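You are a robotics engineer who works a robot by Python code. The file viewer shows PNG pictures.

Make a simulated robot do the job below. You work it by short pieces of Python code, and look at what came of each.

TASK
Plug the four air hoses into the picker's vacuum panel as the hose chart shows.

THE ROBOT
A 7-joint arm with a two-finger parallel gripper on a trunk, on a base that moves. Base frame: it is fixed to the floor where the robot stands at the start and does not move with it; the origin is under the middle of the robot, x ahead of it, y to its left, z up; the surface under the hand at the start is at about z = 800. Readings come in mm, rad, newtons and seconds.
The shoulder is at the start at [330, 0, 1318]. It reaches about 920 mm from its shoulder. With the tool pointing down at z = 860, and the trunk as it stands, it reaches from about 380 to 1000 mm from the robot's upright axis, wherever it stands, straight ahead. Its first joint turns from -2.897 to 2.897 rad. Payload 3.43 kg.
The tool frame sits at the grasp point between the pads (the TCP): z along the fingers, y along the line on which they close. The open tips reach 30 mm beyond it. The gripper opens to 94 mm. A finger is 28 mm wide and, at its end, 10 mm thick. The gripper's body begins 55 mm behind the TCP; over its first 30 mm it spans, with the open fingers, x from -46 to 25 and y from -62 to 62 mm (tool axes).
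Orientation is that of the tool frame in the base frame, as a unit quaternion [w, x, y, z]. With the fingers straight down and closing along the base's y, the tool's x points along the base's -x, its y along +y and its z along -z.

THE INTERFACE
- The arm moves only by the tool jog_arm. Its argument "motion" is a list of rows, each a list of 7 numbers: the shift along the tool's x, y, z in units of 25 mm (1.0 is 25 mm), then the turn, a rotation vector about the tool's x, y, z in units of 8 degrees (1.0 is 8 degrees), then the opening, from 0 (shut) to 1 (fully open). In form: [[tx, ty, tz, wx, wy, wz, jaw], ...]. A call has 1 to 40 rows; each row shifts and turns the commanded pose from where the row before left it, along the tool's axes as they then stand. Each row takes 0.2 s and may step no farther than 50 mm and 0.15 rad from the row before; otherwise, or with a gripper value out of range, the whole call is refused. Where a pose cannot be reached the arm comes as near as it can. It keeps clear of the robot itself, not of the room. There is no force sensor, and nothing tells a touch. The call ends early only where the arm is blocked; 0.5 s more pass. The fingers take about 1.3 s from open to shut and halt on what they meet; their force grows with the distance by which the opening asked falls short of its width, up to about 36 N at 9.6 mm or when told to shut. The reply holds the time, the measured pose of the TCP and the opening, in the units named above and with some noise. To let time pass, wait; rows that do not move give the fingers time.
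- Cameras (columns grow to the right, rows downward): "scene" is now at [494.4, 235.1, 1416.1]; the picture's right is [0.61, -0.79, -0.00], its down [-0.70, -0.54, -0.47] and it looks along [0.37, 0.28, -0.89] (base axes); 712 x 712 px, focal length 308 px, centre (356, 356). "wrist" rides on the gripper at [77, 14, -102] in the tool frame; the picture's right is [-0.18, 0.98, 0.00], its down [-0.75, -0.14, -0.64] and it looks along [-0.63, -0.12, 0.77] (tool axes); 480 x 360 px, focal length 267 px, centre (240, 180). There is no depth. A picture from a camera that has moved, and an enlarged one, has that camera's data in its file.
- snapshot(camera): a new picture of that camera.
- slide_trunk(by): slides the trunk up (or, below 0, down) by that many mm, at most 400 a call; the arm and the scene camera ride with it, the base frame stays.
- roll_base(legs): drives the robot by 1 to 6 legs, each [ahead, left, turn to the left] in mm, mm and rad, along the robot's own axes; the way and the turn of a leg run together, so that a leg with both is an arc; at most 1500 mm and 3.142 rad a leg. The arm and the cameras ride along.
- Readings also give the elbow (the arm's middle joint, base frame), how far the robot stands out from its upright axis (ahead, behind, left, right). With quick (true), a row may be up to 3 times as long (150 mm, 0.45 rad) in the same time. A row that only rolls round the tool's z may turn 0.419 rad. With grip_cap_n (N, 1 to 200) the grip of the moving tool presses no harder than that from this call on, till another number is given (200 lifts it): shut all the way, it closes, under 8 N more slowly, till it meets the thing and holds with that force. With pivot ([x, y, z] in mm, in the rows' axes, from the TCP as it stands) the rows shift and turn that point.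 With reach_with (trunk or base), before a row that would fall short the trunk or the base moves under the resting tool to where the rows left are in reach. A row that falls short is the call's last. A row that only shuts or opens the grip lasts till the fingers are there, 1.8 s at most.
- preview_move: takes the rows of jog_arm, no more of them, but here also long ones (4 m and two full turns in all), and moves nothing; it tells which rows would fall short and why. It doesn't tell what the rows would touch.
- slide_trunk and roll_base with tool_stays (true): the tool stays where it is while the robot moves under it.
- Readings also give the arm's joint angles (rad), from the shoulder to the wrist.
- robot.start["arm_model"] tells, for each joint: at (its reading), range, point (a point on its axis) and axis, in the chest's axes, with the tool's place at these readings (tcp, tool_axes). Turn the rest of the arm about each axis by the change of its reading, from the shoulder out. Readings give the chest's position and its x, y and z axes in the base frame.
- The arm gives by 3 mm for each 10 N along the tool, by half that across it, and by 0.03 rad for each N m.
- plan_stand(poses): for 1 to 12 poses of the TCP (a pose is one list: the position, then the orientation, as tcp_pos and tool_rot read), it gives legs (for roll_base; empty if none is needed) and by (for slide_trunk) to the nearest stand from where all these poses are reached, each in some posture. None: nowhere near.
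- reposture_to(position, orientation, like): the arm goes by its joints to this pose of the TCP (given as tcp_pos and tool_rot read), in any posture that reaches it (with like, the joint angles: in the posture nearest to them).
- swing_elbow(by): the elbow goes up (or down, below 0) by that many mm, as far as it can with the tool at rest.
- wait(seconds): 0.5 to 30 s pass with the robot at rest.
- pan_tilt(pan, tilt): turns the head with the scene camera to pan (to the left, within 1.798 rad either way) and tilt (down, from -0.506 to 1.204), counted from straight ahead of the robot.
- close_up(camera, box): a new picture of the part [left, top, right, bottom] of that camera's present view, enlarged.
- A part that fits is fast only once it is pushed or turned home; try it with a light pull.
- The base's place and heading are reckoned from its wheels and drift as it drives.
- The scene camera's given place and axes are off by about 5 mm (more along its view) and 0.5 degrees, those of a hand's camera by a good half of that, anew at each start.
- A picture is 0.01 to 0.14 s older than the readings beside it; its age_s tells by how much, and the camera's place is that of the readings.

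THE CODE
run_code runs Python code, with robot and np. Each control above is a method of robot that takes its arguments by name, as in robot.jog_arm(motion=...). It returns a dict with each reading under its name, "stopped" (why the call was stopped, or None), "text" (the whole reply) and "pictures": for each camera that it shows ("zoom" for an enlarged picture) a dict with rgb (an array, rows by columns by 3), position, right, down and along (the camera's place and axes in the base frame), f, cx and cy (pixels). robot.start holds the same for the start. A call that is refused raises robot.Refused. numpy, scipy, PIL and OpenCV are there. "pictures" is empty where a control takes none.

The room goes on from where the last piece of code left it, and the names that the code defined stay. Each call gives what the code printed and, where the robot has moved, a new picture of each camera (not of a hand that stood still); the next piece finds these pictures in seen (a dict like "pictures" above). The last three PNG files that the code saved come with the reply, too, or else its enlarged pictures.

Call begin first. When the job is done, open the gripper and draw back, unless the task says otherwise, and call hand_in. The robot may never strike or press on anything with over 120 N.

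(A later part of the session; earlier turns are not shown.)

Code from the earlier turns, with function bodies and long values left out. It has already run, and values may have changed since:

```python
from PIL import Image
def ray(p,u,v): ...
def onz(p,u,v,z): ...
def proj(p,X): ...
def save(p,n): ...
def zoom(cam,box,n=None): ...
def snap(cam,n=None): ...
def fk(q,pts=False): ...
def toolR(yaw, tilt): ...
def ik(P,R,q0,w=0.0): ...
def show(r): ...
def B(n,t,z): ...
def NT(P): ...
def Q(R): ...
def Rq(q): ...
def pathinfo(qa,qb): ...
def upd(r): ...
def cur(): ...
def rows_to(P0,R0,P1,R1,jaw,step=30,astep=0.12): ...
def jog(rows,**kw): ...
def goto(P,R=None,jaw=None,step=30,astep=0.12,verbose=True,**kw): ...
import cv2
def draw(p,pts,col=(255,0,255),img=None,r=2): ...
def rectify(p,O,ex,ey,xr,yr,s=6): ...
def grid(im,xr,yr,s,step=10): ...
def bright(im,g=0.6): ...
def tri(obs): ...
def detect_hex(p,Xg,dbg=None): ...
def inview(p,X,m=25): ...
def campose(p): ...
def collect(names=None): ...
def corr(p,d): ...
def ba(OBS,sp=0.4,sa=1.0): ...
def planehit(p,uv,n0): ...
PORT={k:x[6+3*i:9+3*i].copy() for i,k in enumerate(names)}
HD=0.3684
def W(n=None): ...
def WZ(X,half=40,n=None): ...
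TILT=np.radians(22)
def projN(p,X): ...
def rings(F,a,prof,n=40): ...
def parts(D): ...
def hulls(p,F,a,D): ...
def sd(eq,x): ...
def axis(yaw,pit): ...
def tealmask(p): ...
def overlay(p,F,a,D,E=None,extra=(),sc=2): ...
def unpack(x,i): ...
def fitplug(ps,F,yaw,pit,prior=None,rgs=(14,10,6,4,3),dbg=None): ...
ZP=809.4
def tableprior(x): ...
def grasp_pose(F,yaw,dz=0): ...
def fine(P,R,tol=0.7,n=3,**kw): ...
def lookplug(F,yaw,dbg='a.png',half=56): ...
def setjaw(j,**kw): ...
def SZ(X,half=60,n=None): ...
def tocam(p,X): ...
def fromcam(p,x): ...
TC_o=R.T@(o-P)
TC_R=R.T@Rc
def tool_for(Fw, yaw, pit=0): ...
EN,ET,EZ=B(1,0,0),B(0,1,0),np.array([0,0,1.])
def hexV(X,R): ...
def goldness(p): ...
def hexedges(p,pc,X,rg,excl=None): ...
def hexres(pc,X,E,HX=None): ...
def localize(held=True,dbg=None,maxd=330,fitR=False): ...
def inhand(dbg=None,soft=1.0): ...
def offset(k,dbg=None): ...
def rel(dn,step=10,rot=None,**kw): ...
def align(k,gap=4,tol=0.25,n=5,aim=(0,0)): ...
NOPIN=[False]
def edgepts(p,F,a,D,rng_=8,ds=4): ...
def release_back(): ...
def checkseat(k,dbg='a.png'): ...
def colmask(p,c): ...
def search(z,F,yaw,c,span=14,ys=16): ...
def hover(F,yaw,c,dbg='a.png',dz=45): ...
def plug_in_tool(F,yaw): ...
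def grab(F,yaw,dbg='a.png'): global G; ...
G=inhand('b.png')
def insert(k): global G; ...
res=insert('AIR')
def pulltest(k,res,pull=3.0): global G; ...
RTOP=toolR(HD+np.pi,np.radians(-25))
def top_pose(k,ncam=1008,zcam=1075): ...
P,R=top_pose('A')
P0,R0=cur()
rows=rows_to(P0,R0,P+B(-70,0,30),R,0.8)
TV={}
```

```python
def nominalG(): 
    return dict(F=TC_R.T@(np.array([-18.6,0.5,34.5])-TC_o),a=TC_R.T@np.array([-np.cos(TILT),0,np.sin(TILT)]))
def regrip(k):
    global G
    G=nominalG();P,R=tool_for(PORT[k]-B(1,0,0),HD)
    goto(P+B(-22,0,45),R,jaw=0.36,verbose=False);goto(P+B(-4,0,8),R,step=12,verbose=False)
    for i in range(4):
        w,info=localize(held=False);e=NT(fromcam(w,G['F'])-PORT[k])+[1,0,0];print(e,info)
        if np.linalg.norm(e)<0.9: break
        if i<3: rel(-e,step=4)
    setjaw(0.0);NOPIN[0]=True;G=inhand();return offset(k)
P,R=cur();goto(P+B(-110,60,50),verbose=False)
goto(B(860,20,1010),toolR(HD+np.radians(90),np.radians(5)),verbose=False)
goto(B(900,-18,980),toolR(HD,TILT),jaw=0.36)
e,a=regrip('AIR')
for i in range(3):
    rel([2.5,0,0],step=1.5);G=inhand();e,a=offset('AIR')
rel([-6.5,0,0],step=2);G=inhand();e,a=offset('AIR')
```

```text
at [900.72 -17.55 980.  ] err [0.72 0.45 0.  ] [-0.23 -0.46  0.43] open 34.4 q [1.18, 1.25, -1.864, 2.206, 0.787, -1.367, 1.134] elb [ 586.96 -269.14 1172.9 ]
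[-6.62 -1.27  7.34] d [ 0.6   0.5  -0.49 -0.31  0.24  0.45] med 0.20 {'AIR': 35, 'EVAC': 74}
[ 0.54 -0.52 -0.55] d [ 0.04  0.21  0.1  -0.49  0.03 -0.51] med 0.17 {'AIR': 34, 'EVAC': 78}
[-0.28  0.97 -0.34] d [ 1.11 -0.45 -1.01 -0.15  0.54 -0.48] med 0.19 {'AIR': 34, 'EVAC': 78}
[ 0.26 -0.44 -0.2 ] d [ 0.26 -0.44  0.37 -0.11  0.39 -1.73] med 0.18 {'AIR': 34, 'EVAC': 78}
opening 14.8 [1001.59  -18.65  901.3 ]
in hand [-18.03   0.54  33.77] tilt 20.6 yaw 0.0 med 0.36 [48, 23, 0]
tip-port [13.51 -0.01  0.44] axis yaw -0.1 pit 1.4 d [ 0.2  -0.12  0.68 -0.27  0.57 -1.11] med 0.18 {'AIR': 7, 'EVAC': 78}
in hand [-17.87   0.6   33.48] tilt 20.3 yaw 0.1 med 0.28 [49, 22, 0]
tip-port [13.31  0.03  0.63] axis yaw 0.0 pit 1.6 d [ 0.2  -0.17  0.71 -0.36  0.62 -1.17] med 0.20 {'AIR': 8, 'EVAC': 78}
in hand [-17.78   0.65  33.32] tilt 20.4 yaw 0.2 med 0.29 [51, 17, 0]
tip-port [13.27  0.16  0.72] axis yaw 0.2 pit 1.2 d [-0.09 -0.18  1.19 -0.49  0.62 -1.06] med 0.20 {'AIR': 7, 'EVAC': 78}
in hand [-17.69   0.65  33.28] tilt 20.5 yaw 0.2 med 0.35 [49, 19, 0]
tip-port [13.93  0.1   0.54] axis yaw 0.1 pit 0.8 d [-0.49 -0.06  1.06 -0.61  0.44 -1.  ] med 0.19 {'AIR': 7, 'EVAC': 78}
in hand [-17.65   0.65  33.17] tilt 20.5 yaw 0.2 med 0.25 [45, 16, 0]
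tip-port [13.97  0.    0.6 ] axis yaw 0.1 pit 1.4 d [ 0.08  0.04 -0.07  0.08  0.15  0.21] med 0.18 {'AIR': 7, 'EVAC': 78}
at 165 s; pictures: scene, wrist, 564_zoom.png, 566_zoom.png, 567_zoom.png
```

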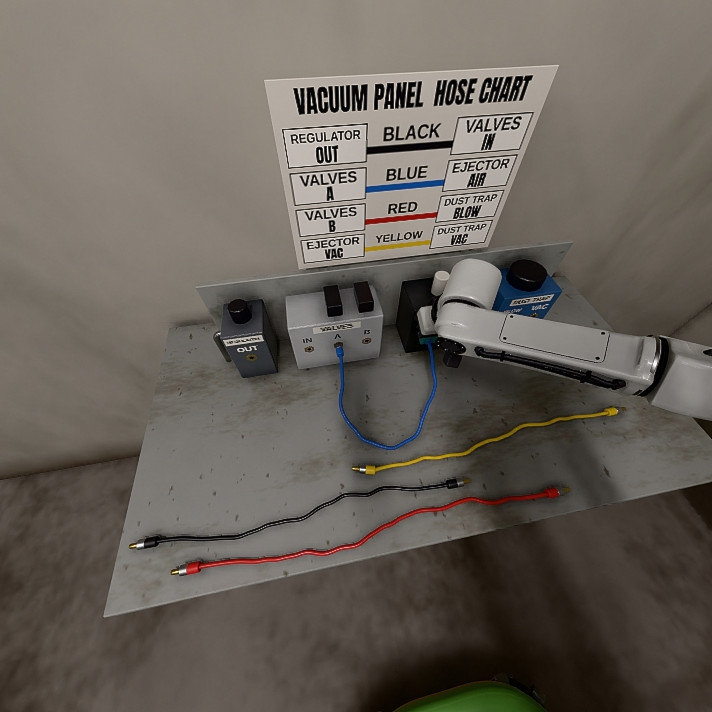

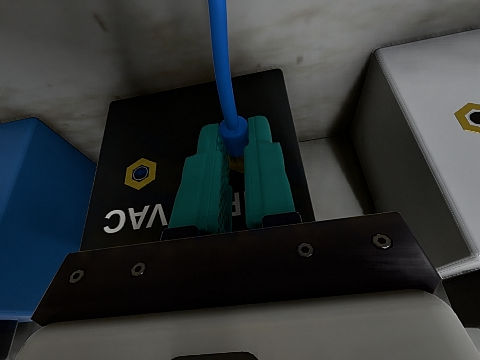

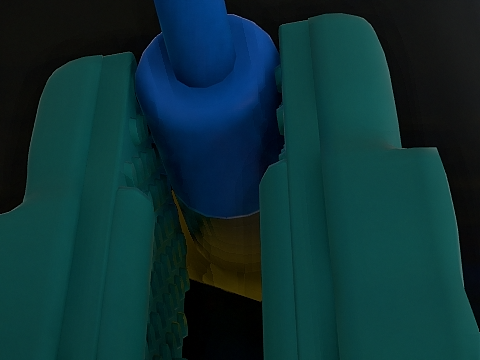

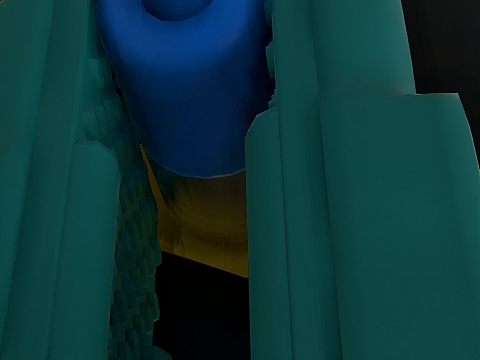

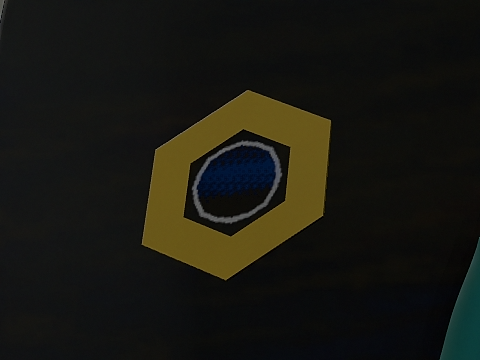

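```python
rel([8.5,0,0.3],step=2);G=inhand();e,a=offset('AIR')
rel([-7.5,0,0],step=2);G=inhand();e,a=offset('AIR')
setjaw(0.36);checkseat('AIR',None);release_back()
def to_top(k):
    v=NT(PORT[k]);P,R=top_pose(k)
    goto(B(860,v[1]+20,1010),toolR(HD+np.radians(95),np.radians(5)),verbose=False,jaw=0.8)
    goto(P+B(-70,0,30),R,verbose=False);goto(P,R,step=20)
def topview(k):
    z=WZ(PORT[k]-B(12,0,0),40);return cv2.resize(bright(z['rgb'],0.65),None,fx=2,fy=2,interpolation=cv2.INTER_CUBIC)
to_top('AIR');Image.fromarray(topview('AIR')).save('a.png')
```

```text
in hand [-17.59   0.67  33.18] tilt 20.7 yaw 0.2 med 0.31 [52, 19, 0]
tip-port [14.11 -0.01  0.31] axis yaw -0.0 pit 0.3 d [ 0.95  0.19  0.35 -0.27  0.97 -0.14] med 0.19 {'AIR': 6, 'EVAC': 78}
in hand [-17.59   0.66  33.03] tilt 20.4 yaw 0.1 med 0.26 [50, 20, 0]
tip-port [13.66  0.16  0.93] axis yaw 0.1 pit 1.5 d [ 1.05  1.09  0.36 -0.76  0.89 -0.91] med 0.17 {'AIR': 7, 'EVAC': 78}
opening 33.8 [1002.94  -18.74  901.5 ]
AIR face-port [-0.78  0.12  0.41] yaw 0.2 pit 1.4 med 0.24 [121, 57, 0] d [-0.28 -0.13  0.6  -0.39  0.18 -0.57] med 0.20 {'AIR': 33, 'EVAC': 78}
at [981.77   1.12 948.8 ] err [-0.24  2.37  0.21] [-0.02  0.09 -0.33] open 75.1 q [0.846, 1.588, -2.222, 1.895, 0.808, -0.836, -1.66] elb [ 690.64 -214.93 1304.9 ]
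at 178 s; pictures: scene, wrist, a.png
```

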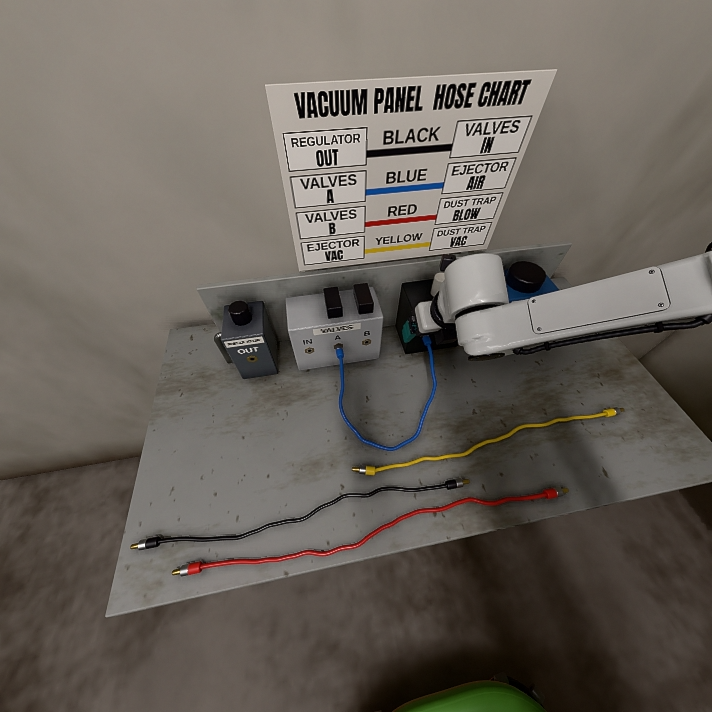

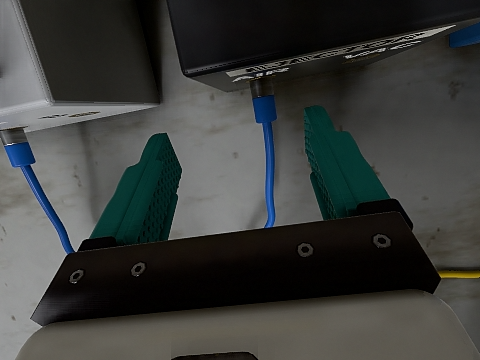

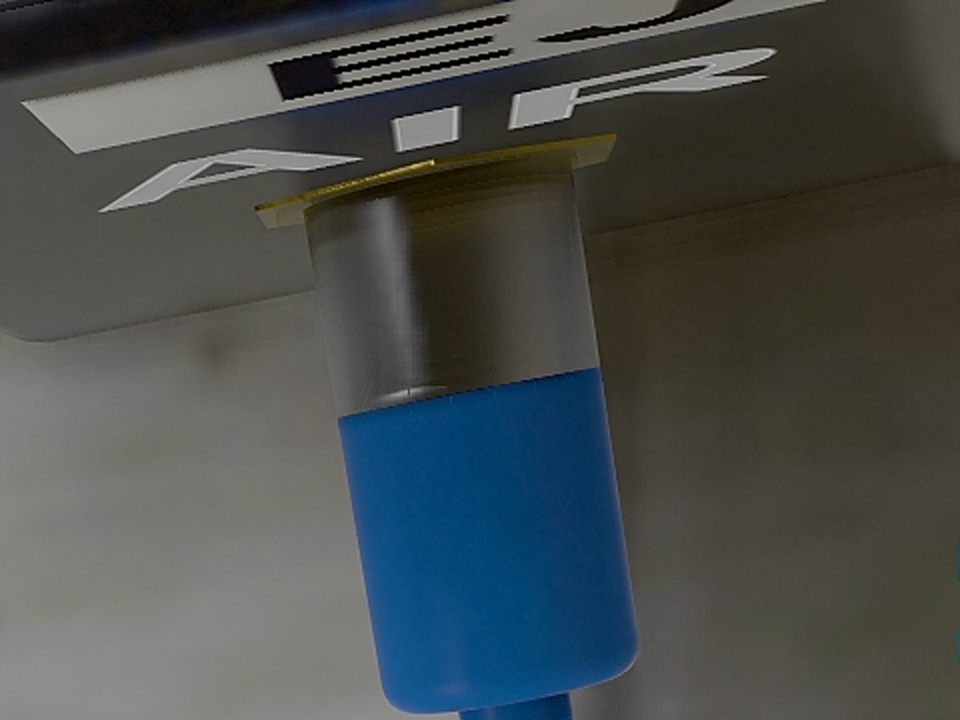

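```python
def from_top():
    P,R=cur();t=NT(P)[1];goto(P+B(-100,0,50),verbose=False)
    goto(B(860,t,1010),toolR(HD+np.radians(90),np.radians(5)),verbose=False)
    goto(B(860,t,1000),toolR(HD,TILT),verbose=False)
s=seen['scene'];tip=onz(s,624,411,ZP);a=tip-onz(s,604,413,ZP);yw=np.arctan2(a[1],a[0]);print(NT(tip),np.degrees(yw-HD))
from_top();NOPIN[0]=False
goto(B(820,-340,950),toolR(yw,TILT),jaw=0.45)
w=W();print(proj(w,tip))
```

```text
[ 781.96 -411.07  809.4 ] -94.53952083585956
at [ 821.69 -341.95  952.6 ] err [ 1.69 -1.95  2.6 ] [0.13 0.23 0.29] open 41.9 q [1.487, 1.014, -1.623, 1.761, 0.653, -1.759, 1.89] elb [ 487.19 -272.96 1120.1 ]
[208.29  88.1 ]
at 190 s; pictures: scene, wrist
```

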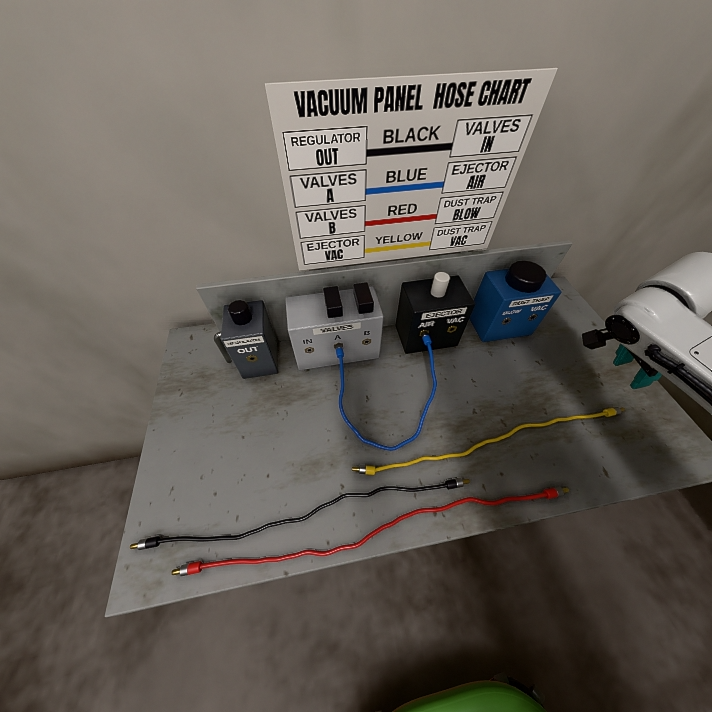

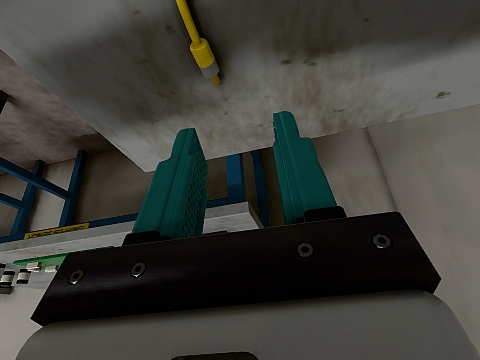

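```python
def guess(w,tipuv,rearuv):
    tip=onz(w,*tipuv,ZP);a=tip-onz(w,*rearuv,ZP);yw=np.arctan2(a[1],a[0]);print('guess',NT(tip),np.degrees(yw-HD),np.linalg.norm(a));return tip-14*axis(yw,0),yw
F,yw=hover(*guess(W(),(217,83),(197,44)),'yellow')
```

```text
guess [ 792.26 -407.7   809.4 ] -86.45505931958131 44.254934360582126
search 20.5 [ 791.4  -393.72  809.4 ] -88.45505931958131
plug [ 791.29 -392.56  809.63] yaw -87.8 pit 0.0 med 0.26 [96, 49, 26]
at [ 789.17 -365.09  857.4 ] err [-1.04 -0.71  0.4 ] [0.13 0.29 0.23] open 41.9 q [1.6, 0.937, -1.792, 1.637, 0.539, -1.494, 1.742] elb [ 451.53 -256.2  1091.1 ]
plug [ 791.18 -392.37  809.42] yaw -87.9 pit -0.1 med 0.26 [99, 52, 24]
at 192 s; pictures: scene, wrist, a.png
```

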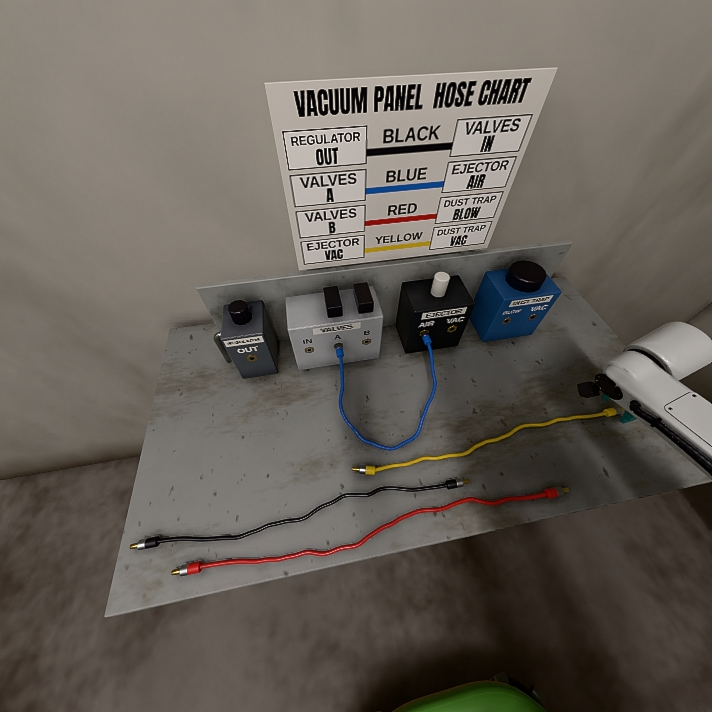

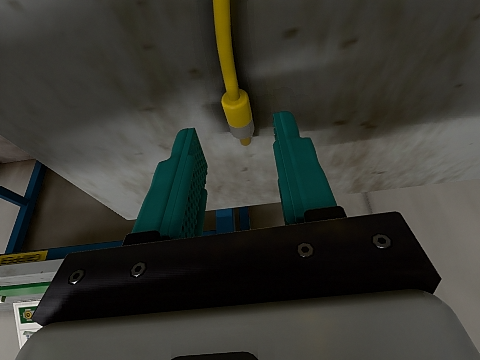

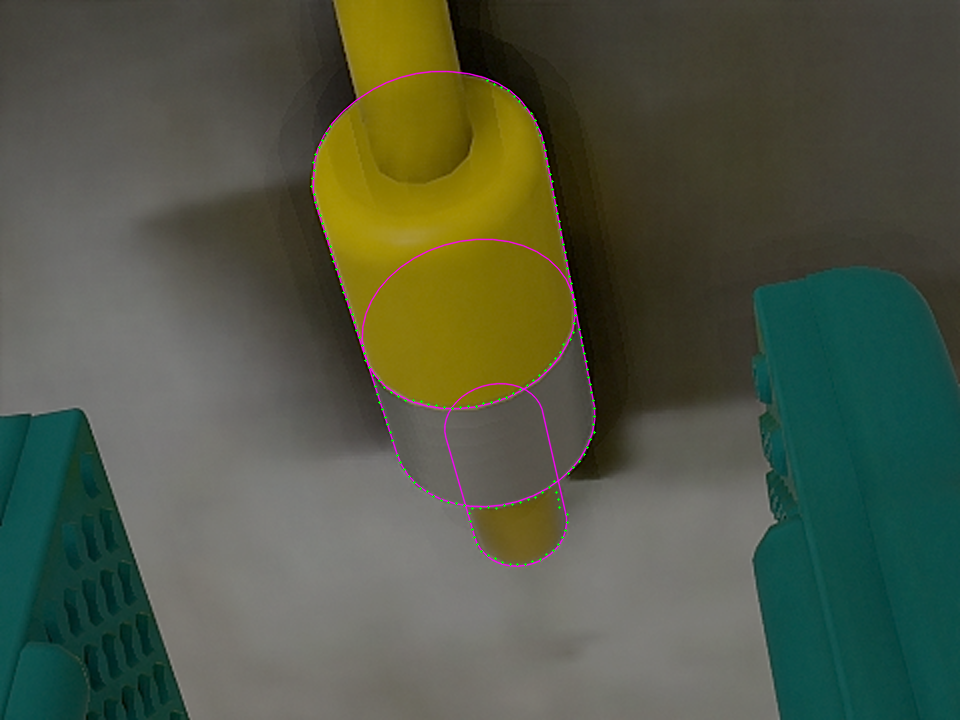

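```python
grab(F,yw,None)
P,R=cur();goto(P+[0,0,60],step=15,verbose=False)
goto(*tool_for(B(900,-400,880),HD-np.radians(50)),step=20,astep=0.1)
goto(*tool_for(PORT['TVAC']-B(45,0,0),HD),step=20,astep=0.1)
G=inhand('b.png');e,a=offset('TVAC','a.png')
```

```text
plug [ 792.23 -391.82  809.43] yaw -87.8 pit -0.2 med 0.41 [102, 52, 21]
shift [ 1.07  1.61 -3.28]
plug [ 791.69 -392.82  808.97] yaw -87.8 pit -0.1 med 0.29 [102, 53, 20]
shift [-0.56 -0.03 -1.07]
plug [ 791.63 -392.01  808.88] yaw -87.7 pit -0.1 med 0.26 [101, 52, 20]
shift [ 0.97 -0.8   0.09]
before [-19.09   0.4   35.07]
opening 14.4 [ 792.62 -365.03  835.5 ]
in hand [-19.71   0.49  35.46] tilt 22.7 yaw -0.1 med 0.43 [65, 28, 6]
at [ 878.97 -374.89  904.2 ] err [-0.13  1.04 -0.9 ] [0.11 0.07 0.13] open 14.3 q [1.473, 1.112, -1.775, 1.555, 0.74, -1.204, 1.166] elb [ 494.05 -284.08 1149.1 ]
at [ 953.66 -293.31  900.4 ] err [ 1.06 -1.33 -0.55] [ 0.23  0.   -0.11] open 14.3 q [1.325, 1.229, -1.845, 1.499, 1.098, -0.909, 0.354] elb [ 543.23 -286.34 1186.1 ]
in hand [-19.43   0.51  36.16] tilt 23.4 yaw 0.1 med 0.27 [52, 27, 6]
tip-port [-33.38  -1.34  -1.35] axis yaw 0.1 pit -0.7 d [-0.75  0.1  -0.87 -0.55 -0.65  0.28] med 0.20 {'BLOW': 78, 'TVAC': 9}
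at 201 s; pictures: scene, wrist, b.png, a.png
```

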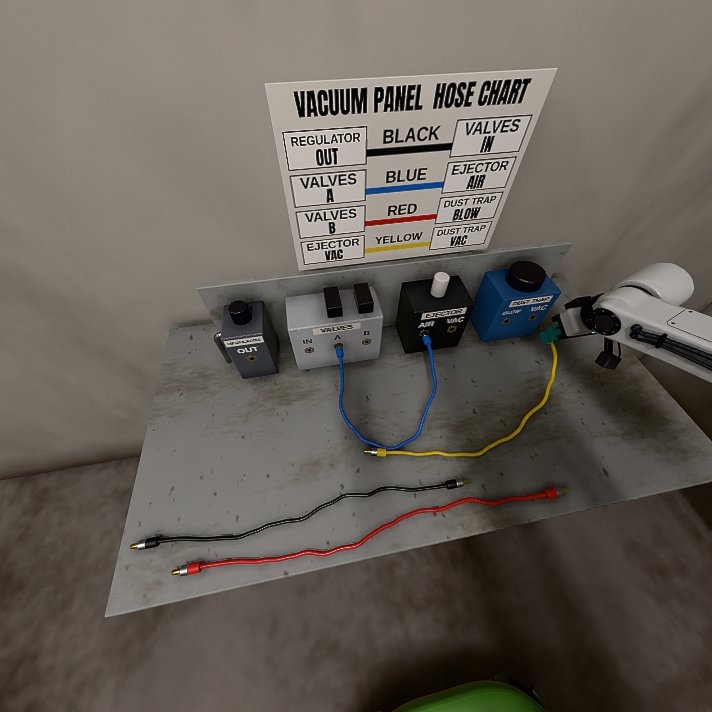

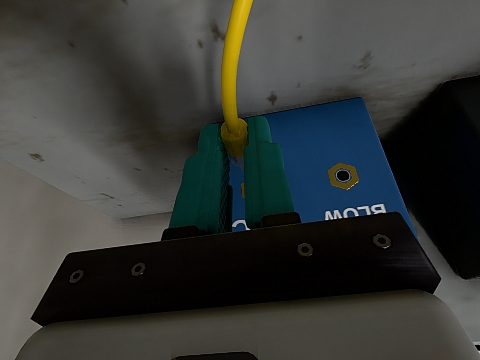

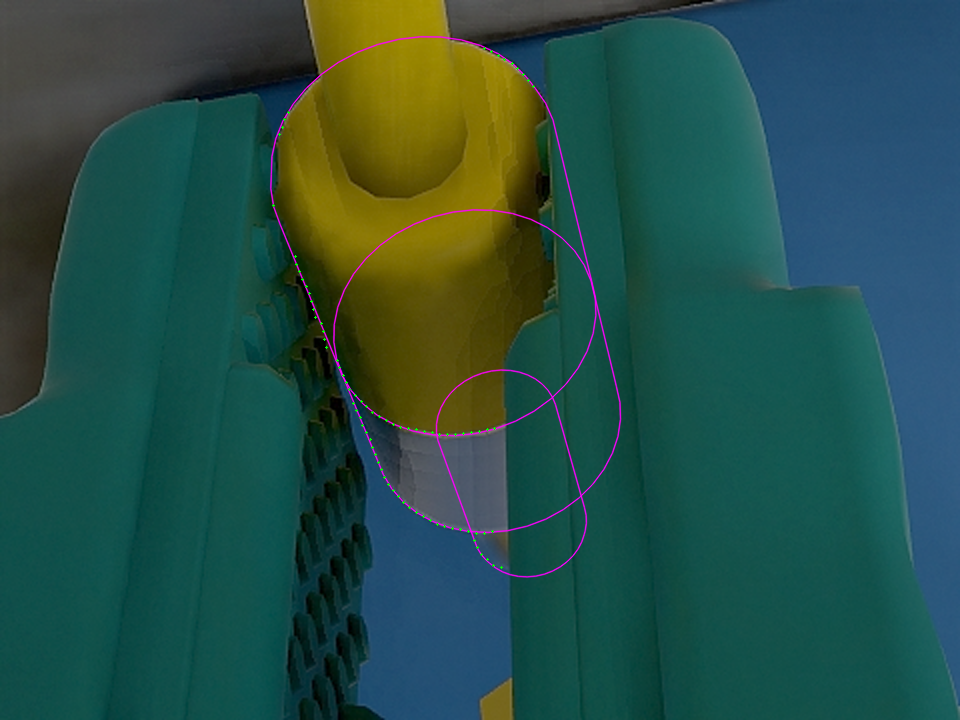

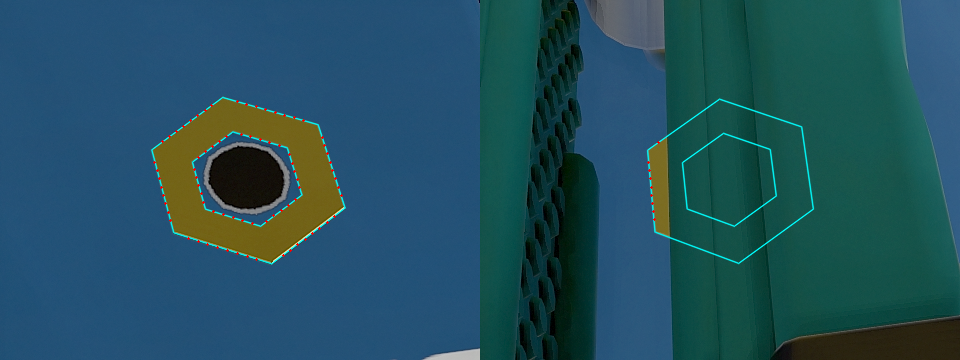

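```python
def deff(e,a): return e[0]-14.5+(e[2]-14.5*a[2])*1.65
def insert(k):
    global G
    NOPIN[0]=False
    align(k,gap=12,n=2);G=inhand()
    e=align(k,gap=3.5,tol=0.45,n=5)
    rel([4.5-e[0],-0.7*e[1],-0.7*e[2]],step=3);cmd=4.5
    G=inhand();e,a=offset(k)
    if e[0]<1.8: print('NOT IN');return None
    NOPIN[0]=True
    for i in range(7):
        st=5 if i<2 else 3
        rel([st,0,0.2],step=2.5);cmd+=st;e0=e[0];G=inhand('b.png');e,a=offset(k);print('   cmd',cmd,'lag',round(cmd-e[0],1),'deff',round(deff(e,a),2))
        if cmd-e[0]>9 or (e[0]>13 and e[0]-e0<0.8 and cmd-e[0]>6.5): break
    return cmd,e
def finish(k,res):
    global G
    cmd,e=res;lag=cmd-e[0]
    rel([-lag-2.0,0,-0.3],step=2.5);G=inhand();e1,a=offset(k);print('   after pull: deff',round(deff(e1,a),2))
    if e[0]-e1[0]>1.5: print('CAME OUT');return False
    rel([10.5,0,0.3],step=2.5);G=inhand();e2,a=offset(k);print('   pressed: deff',round(deff(e2,a),2))
    rel([-7.0,0,-0.2],step=2.5)
    setjaw(0.36);checkseat(k,'a.png');release_back();return True
res=insert('TVAC')
if res and res[1][0]>13: finish('TVAC',res)
```

```text
tip-port [-33.38  -1.34  -1.35] axis yaw 0.1 pit -0.7 d [-0.75  0.1  -0.87 -0.55 -0.65  0.29] med 0.19 {'BLOW': 78, 'TVAC': 9}
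tip-port [-12.22   0.22  -0.45] axis yaw -0.1 pit -0.1 d [-0.9   0.31  0.09 -0.61 -0.85  1.02] med 0.16 {'BLOW': 78, 'TVAC': 22}
in hand [-19.42   0.49  36.36] tilt 23.4 yaw 0.1 med 0.26 [53, 25, 6]
tip-port [-12.16   0.2   -0.63] axis yaw -0.1 pit -0.1 d [-0.9   0.31  0.08 -0.62 -0.86  1.03] med 0.16 {'BLOW': 78, 'TVAC': 23}
tip-port [-2.88 -0.62  0.48] axis yaw -0.0 pit -0.2 d [ 0.17 -0.9  -0.38 -0.11 -0.12 -0.9 ] med 0.18 {'BLOW': 78, 'TVAC': 19}
tip-port [-3.    0.3   0.52] axis yaw -0.1 pit -0.1 d [ 0.59  1.31 -1.13 -1.38  0.49  0.91] med 0.20 {'BLOW': 78, 'TVAC': 21}
tip-port [-3.64  0.58  0.12] axis yaw -0.1 pit -0.1 d [-0.14  0.76  0.54 -1.15 -0.37  0.13] med 0.17 {'BLOW': 78, 'TVAC': 22}
tip-port [-4.08 -0.08 -0.58] axis yaw 0.0 pit -0.2 d [ 1.82 -0.2  -0.52 -0.58  1.11 -0.02] med 0.20 {'BLOW': 78, 'TVAC': 21}
in hand [-19.17   0.41  36.45] tilt 23.2 yaw -0.0 med 0.27 [55, 28, 5]
tip-port [ 4.59 -0.09  0.39] axis yaw -0.1 pit -0.1 d [ 0.12  0.48  0.02 -1.02 -0.03 -0.98] med 0.19 {'BLOW': 78, 'TVAC': 14}
in hand [-19.09   0.4   36.42] tilt 22.8 yaw 0.0 med 0.28 [56, 28, 0]
tip-port [8.51 0.03 0.17] axis yaw 0.0 pit 0.4 d [ 0.51  0.29  0.17 -0.58  0.17  0.37] med 0.23 {'BLOW': 78, 'TVAC': 12}
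   cmd 9.5 lag 1.0 deff -5.86
in hand [-19.08   0.41  36.32] tilt 22.3 yaw 0.0 med 0.25 [58, 28, 0]
tip-port [10.73  0.04  0.1 ] axis yaw 0.0 pit 0.1 d [ 0.32 -0.02  0.23 -0.55  0.28 -0.4 ] med 0.24 {'BLOW': 78, 'TVAC': 9}
   cmd 14.5 lag 3.8 deff -3.66
in hand [-19.08   0.42  36.37] tilt 22.4 yaw 0.1 med 0.3 [56, 28, 0]
tip-port [14.9   0.02  0.01] axis yaw 0.1 pit 0.4 d [-0.34  0.54  0.61 -0.89 -0.25 -0.73] med 0.21 {'BLOW': 78, 'TVAC': 7}
   cmd 17.5 lag 2.6 deff 0.24
in hand [-19.05   0.43  36.39] tilt 22.5 yaw 0.1 med 0.26 [55, 27, 0]
tip-port [15.08 -0.   -0.24] axis yaw 0.1 pit -0.1 d [ 0.96  0.18  0.5  -1.03  0.55 -1.25] med 0.19 {'BLOW': 78, 'TVAC': 7}
   cmd 20.5 lag 5.4 deff 0.21
in hand [-19.02   0.44  36.3 ] tilt 22.4 yaw 0.1 med 0.28 [55, 26, 0]
tip-port [15.19  0.01 -0.36] axis yaw 0.1 pit -0.4 d [-0.67 -0.55  0.45 -0.4  -0.32 -1.13] med 0.22 {'BLOW': 78, 'TVAC': 7}
   cmd 23.5 lag 8.3 deff 0.25
in hand [-19.     0.46  36.12] tilt 22.1 yaw 0.1 med 0.31 [55, 26, 0]
tip-port [15.05 -0.03 -0.02] axis yaw 0.0 pit 0.9 d [-0.62  0.09  0.35 -0.47 -0.34 -0.84] med 0.23 {'BLOW': 78, 'TVAC': 7}
   after pull: deff 0.12
in hand [-18.97   0.49  36.05] tilt 22.0 yaw 0.2 med 0.27 [55, 26, 0]
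tip-port [15.24  0.04 -0.27] axis yaw 0.2 pit 0.2 d [ 0.2   0.07  0.44 -0.67  0.12 -0.81] med 0.21 {'BLOW': 78, 'TVAC': 7}
   pressed: deff 0.2
opening 33.2 [1004.68 -292.75  903.  ]
TVAC face-port [-0.91  0.09  0.51] yaw 0.1 pit -0.0 med 0.25 [121, 64, 0] d [-0.8  -0.    0.36 -1.04 -0.5  -0.2 ] med 0.25 {'BLOW': 78, 'TVAC': 38}
at 216 s; pictures: scene, wrist, b.png, a.png
```

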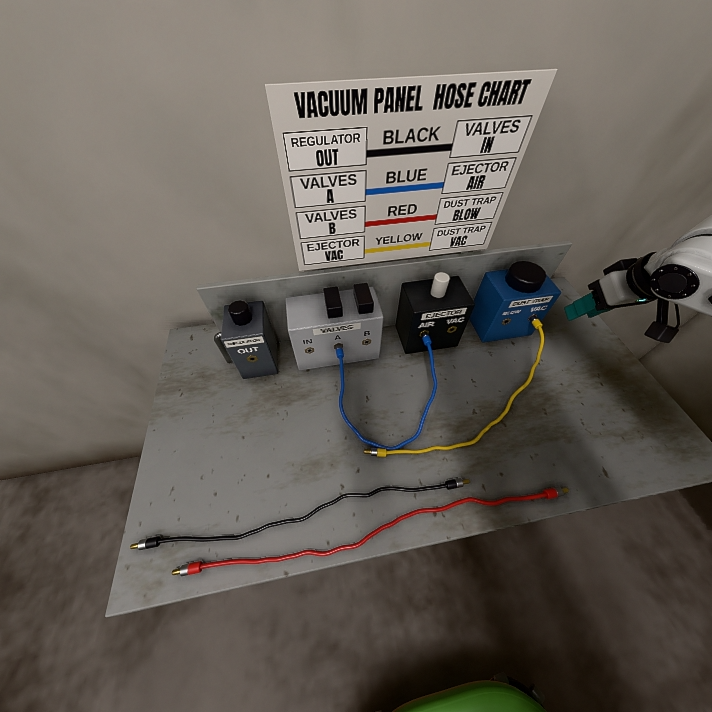

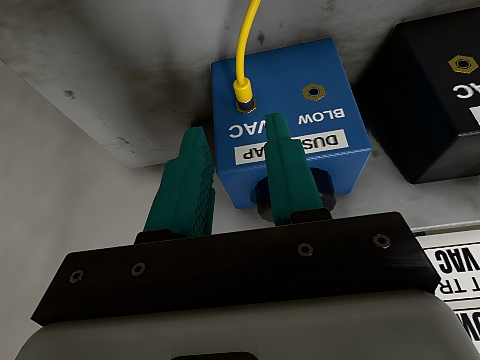

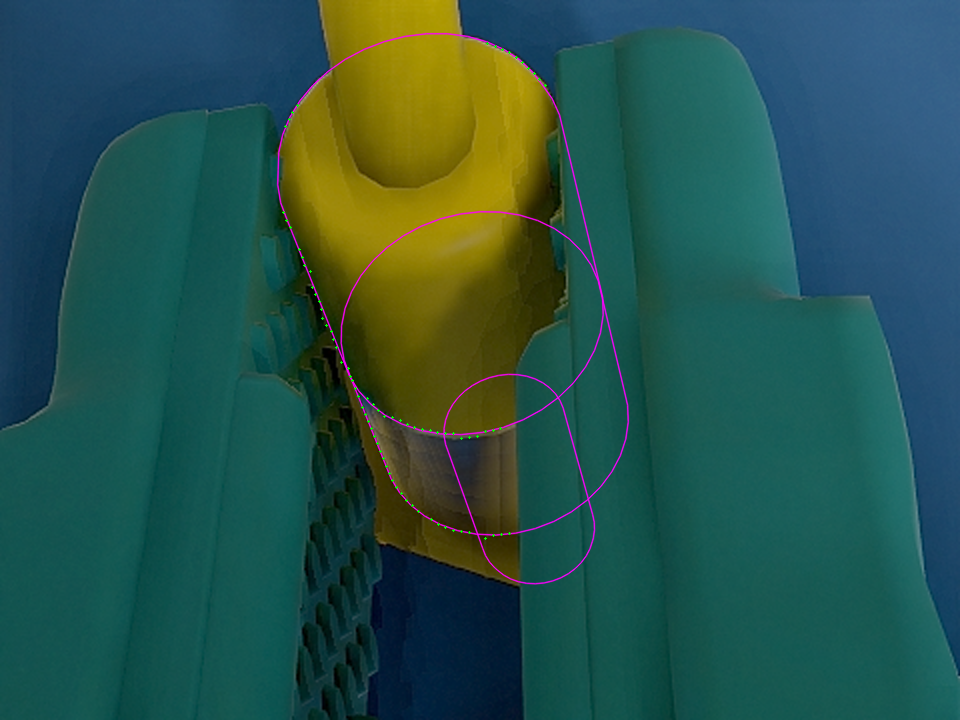

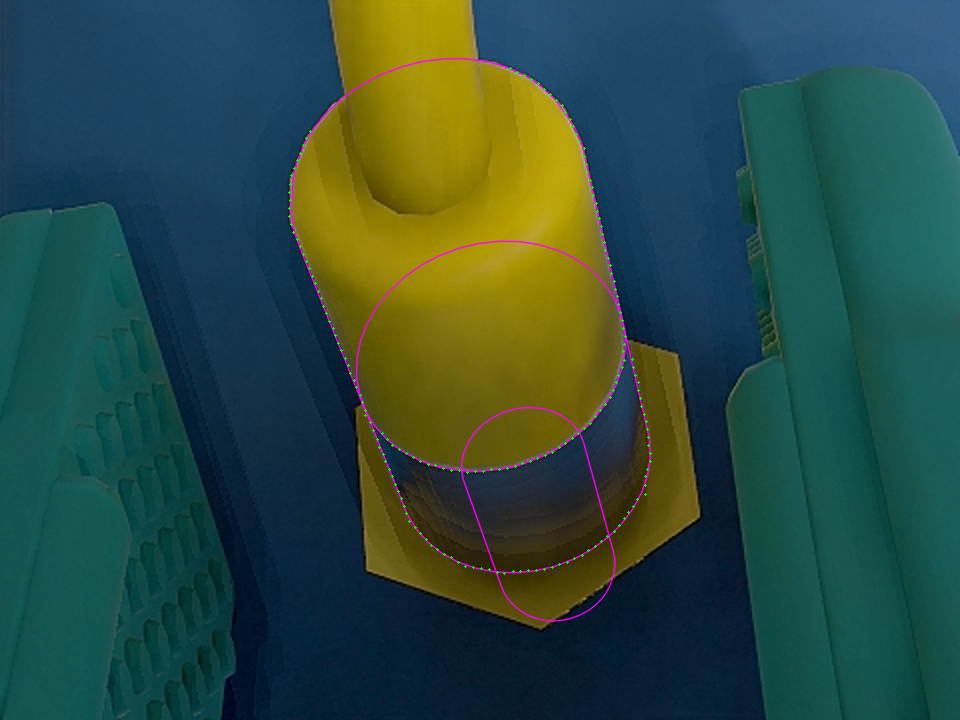

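```python
NOPIN[0]=False
goto(B(860,-100,1020),toolR(HD+np.radians(20),TILT),verbose=False)
goto(B(810,70,930),toolR(HD+np.radians(85),np.radians(10)),jaw=0.8)
w=W()
def plan_view(p,nr,tr,z=806,s=3,n='a.png',step=20):
    im=bright(rectify(p,B(0,0,z),-ET,-EN,(-tr[1],-tr[0]),(-nr[1],-nr[0]),s),0.7)
    for t in range(int(np.ceil(tr[0]/step))*step,tr[1],step):
        c=min(int((tr[1]-t)*s),im.shape[1]-1);im[:,c]=(0.7*im[:,c]+0.3*np.array([255,0,255])).astype(np.uint8);cv2.putText(im,str(t),(c+2,12),0,0.4,(255,255,255),1)
    for nn in range(int(np.ceil(nr[0]/step))*step,nr[1],step):
        c=min(int((nr[1]-nn)*s),im.shape[0]-1);im[c]=(0.7*im[c]+0.3*np.array([255,0,255])).astype(np.uint8);cv2.putText(im,str(nn),(2,c-2),0,0.4,(255,255,255),1)
    Image.fromarray(im).save(n)
plan_view(w,(700,900),(0,220),s=4)
```

```text
at [808.94  71.26 928.5 ] err [-1.06  1.26 -1.5 ] [-0.12 -0.3   0.2 ] open 75.6 q [1.004, 1.407, -2.084, 2.239, 1.127, -1.121, -0.131] elb [ 643.12 -248.05 1237.3 ]
at 220 s; pictures: scene, wrist, a.png
```

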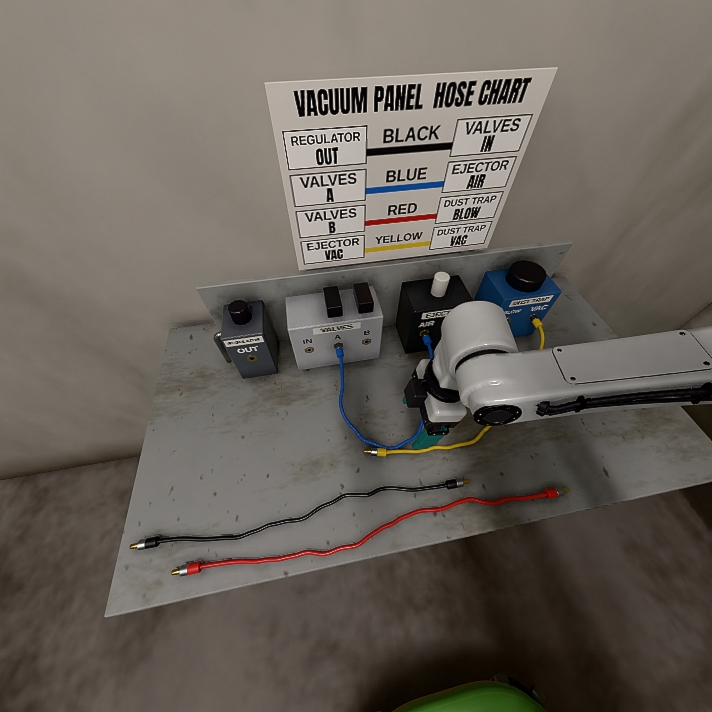

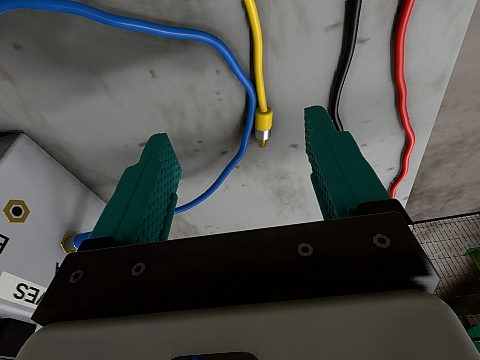

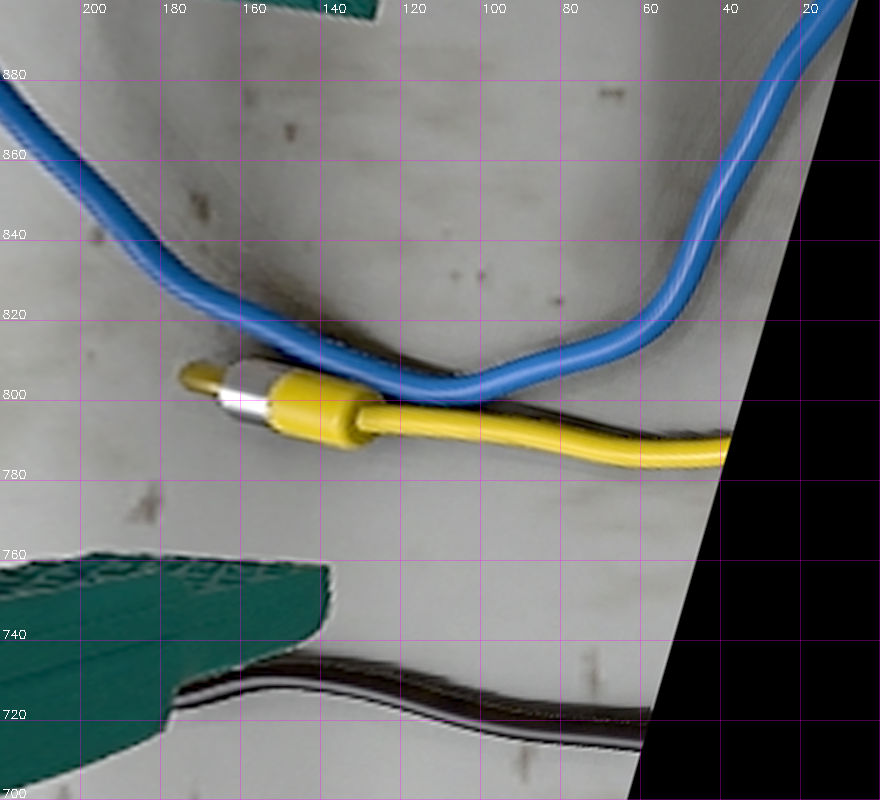

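```python
RV=toolR(HD+np.radians(88),0)
goto(B(786,36,880),RV,jaw=0.24,verbose=False)
goto(B(786,36,850),RV,step=10)
w=W();plan_view(w,(740,860),(0,120),s=6,n='b.png',step=10)
```

```text
at [785.63  36.42 848.9 ] err [-0.37  0.42 -1.1 ] [ 0.25 -0.04  0.27] open 22.7 q [0.977, 1.33, -2.285, 2.138, 0.93, -1.145, -0.129] elb [ 644.22 -234.1  1207.7 ]
at 223 s; pictures: scene, wrist, b.png
```

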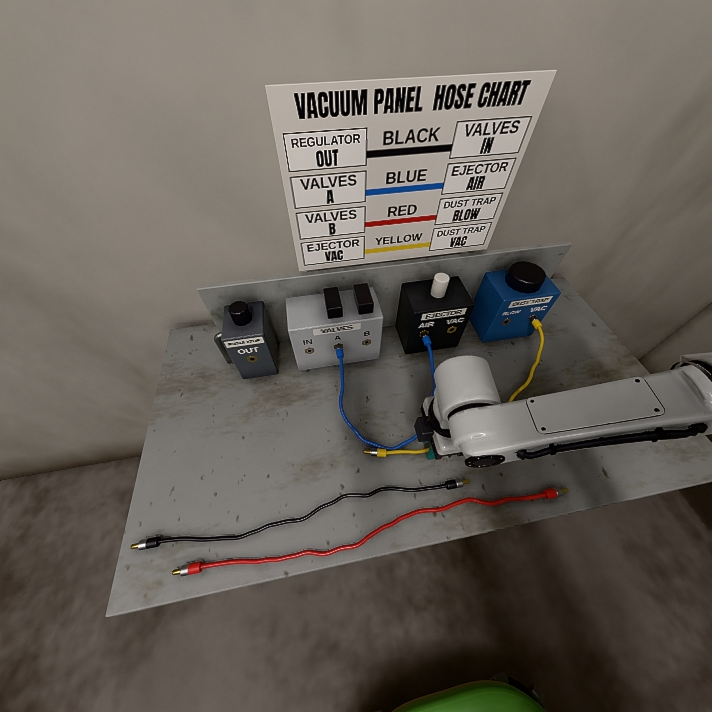

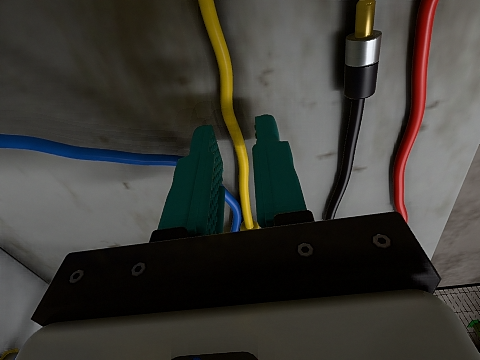

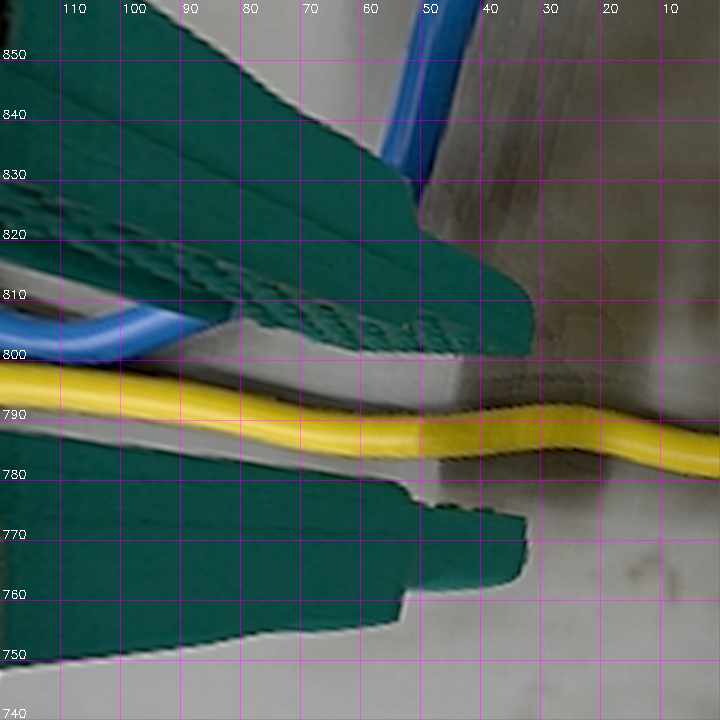

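```python
goto(B(787,36,832.5),RV,step=6)
setjaw(0.035)
rel([0,0,4],step=4)
rel([-27,-12,0],step=6,rot=np.array([0,0,np.radians(2)]))
rel([0,0,-3.5],step=4)
setjaw(0.24)
rel([0,0,50],step=15)
goto(B(780,80,920),toolR(HD+np.radians(85),TILT),jaw=0.45)
w=W();plan_view(w,(700,860),(40,220),s=5,n='b.png')
```

```text
at [785.23  35.93 831.2 ] err [-1.77 -0.07 -1.3 ] [-0.29 -0.21 -0.14] open 22.7 q [0.969, 1.299, -2.306, 2.094, 0.908, -1.136, -0.129] elb [ 644.68 -230.96 1196.3 ]
opening 6.0 [786.43  36.   831.5 ]
opening 22.1 [759.64  22.98 831.8 ]
at [779.75  78.67 921.9 ] err [-0.25 -1.33  1.9 ] [0.03 0.17 0.07] open 42.1 q [1.147, 1.347, -2.14, 2.29, 1.101, -0.942, -0.223] elb [ 598.67 -271.84 1218.4 ]
at 231 s; pictures: scene, wrist, b.png
```

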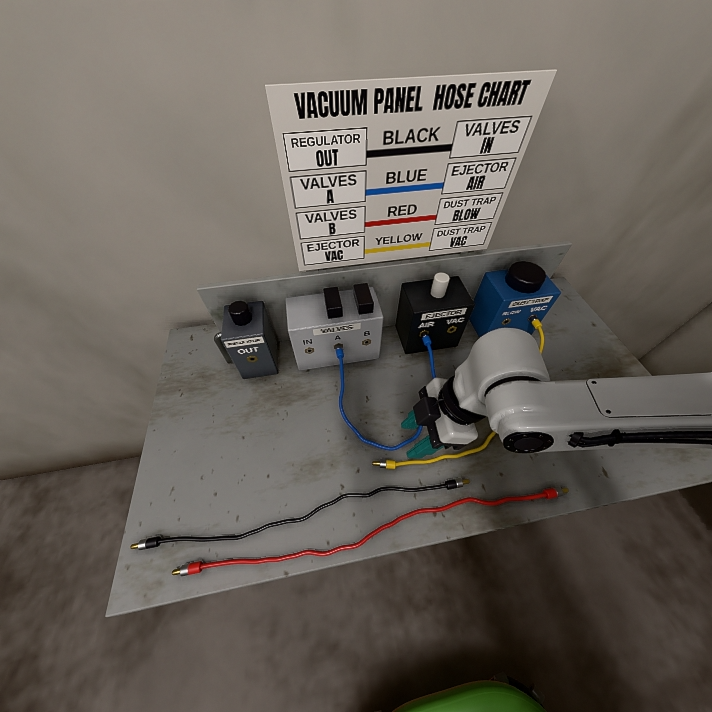

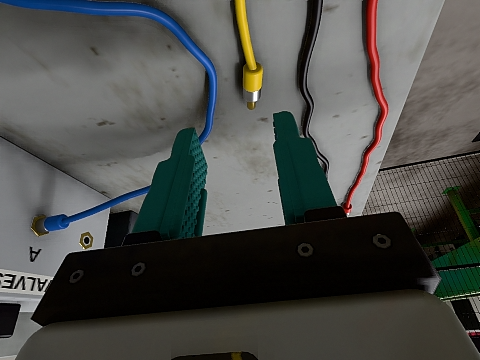

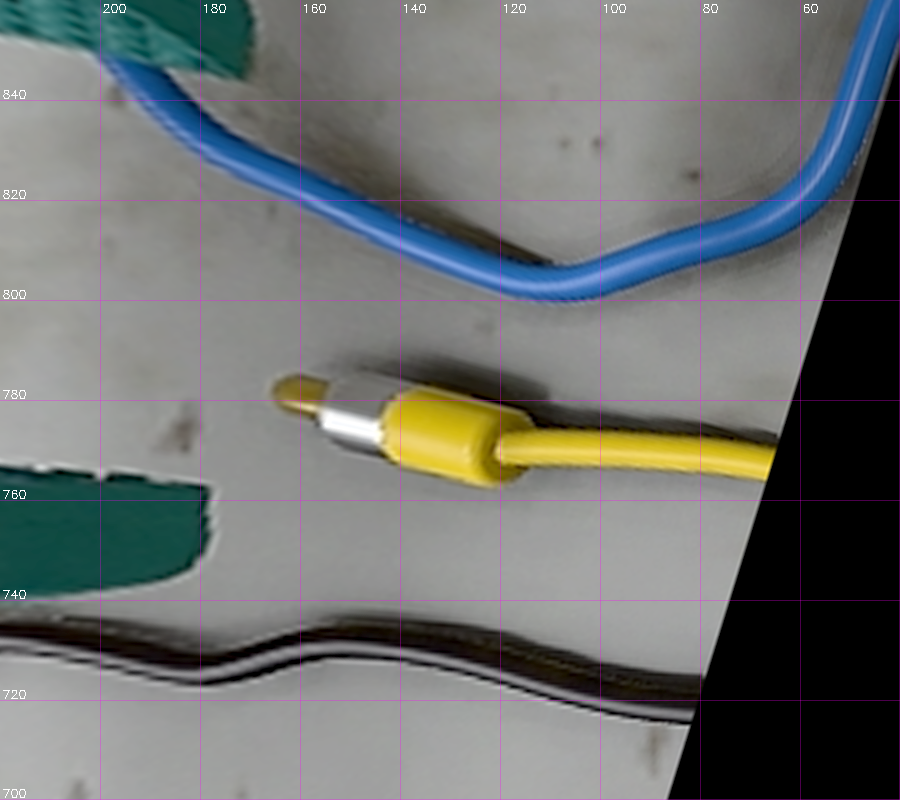

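```python
def hover(F,yaw,c,dbg='a.png',dz=45,jaw=0.40):
    goto(*grasp_pose(F,yaw,dz),jaw=0.45,verbose=False)
    z=WZ(F-8*axis(yaw,0),64);sc,F,yaw=search(z,F,yaw,c);print('search',round(sc,1),NT(F),np.degrees(yaw-HD))
    F,yaw=lookplug(F,yaw,None)
    goto(*grasp_pose(F,yaw,22),step=15,jaw=jaw)
    return lookplug(F,yaw,dbg)
F,yw=hover(*guess(W(),(251,106),(253,69)),'yellow',jaw=0.3)
```

```text
guess [780.96 156.74 809.4 ] 74.85504297077333 41.116288304003554
search 23.2 [776.95 140.36 809.4 ] 76.85504297077333
plug [776.55 141.13 808.8 ] yaw 74.9 pit -0.4 med 0.25 [99, 51, 27]
at [769.52 115.21 857.7 ] err [0.31 1.31 0.7 ] [ 0.14 -0.32  0.35] open 28.2 q [1.152, 1.127, -2.26, 2.208, 0.782, -0.977, 0.012] elb [ 579.56 -243.88 1140.2 ]
plug [776.52 141.59 809.32] yaw 75.0 pit -0.2 med 0.28 [99, 52, 21]
at 233 s; pictures: scene, wrist, a.png
```

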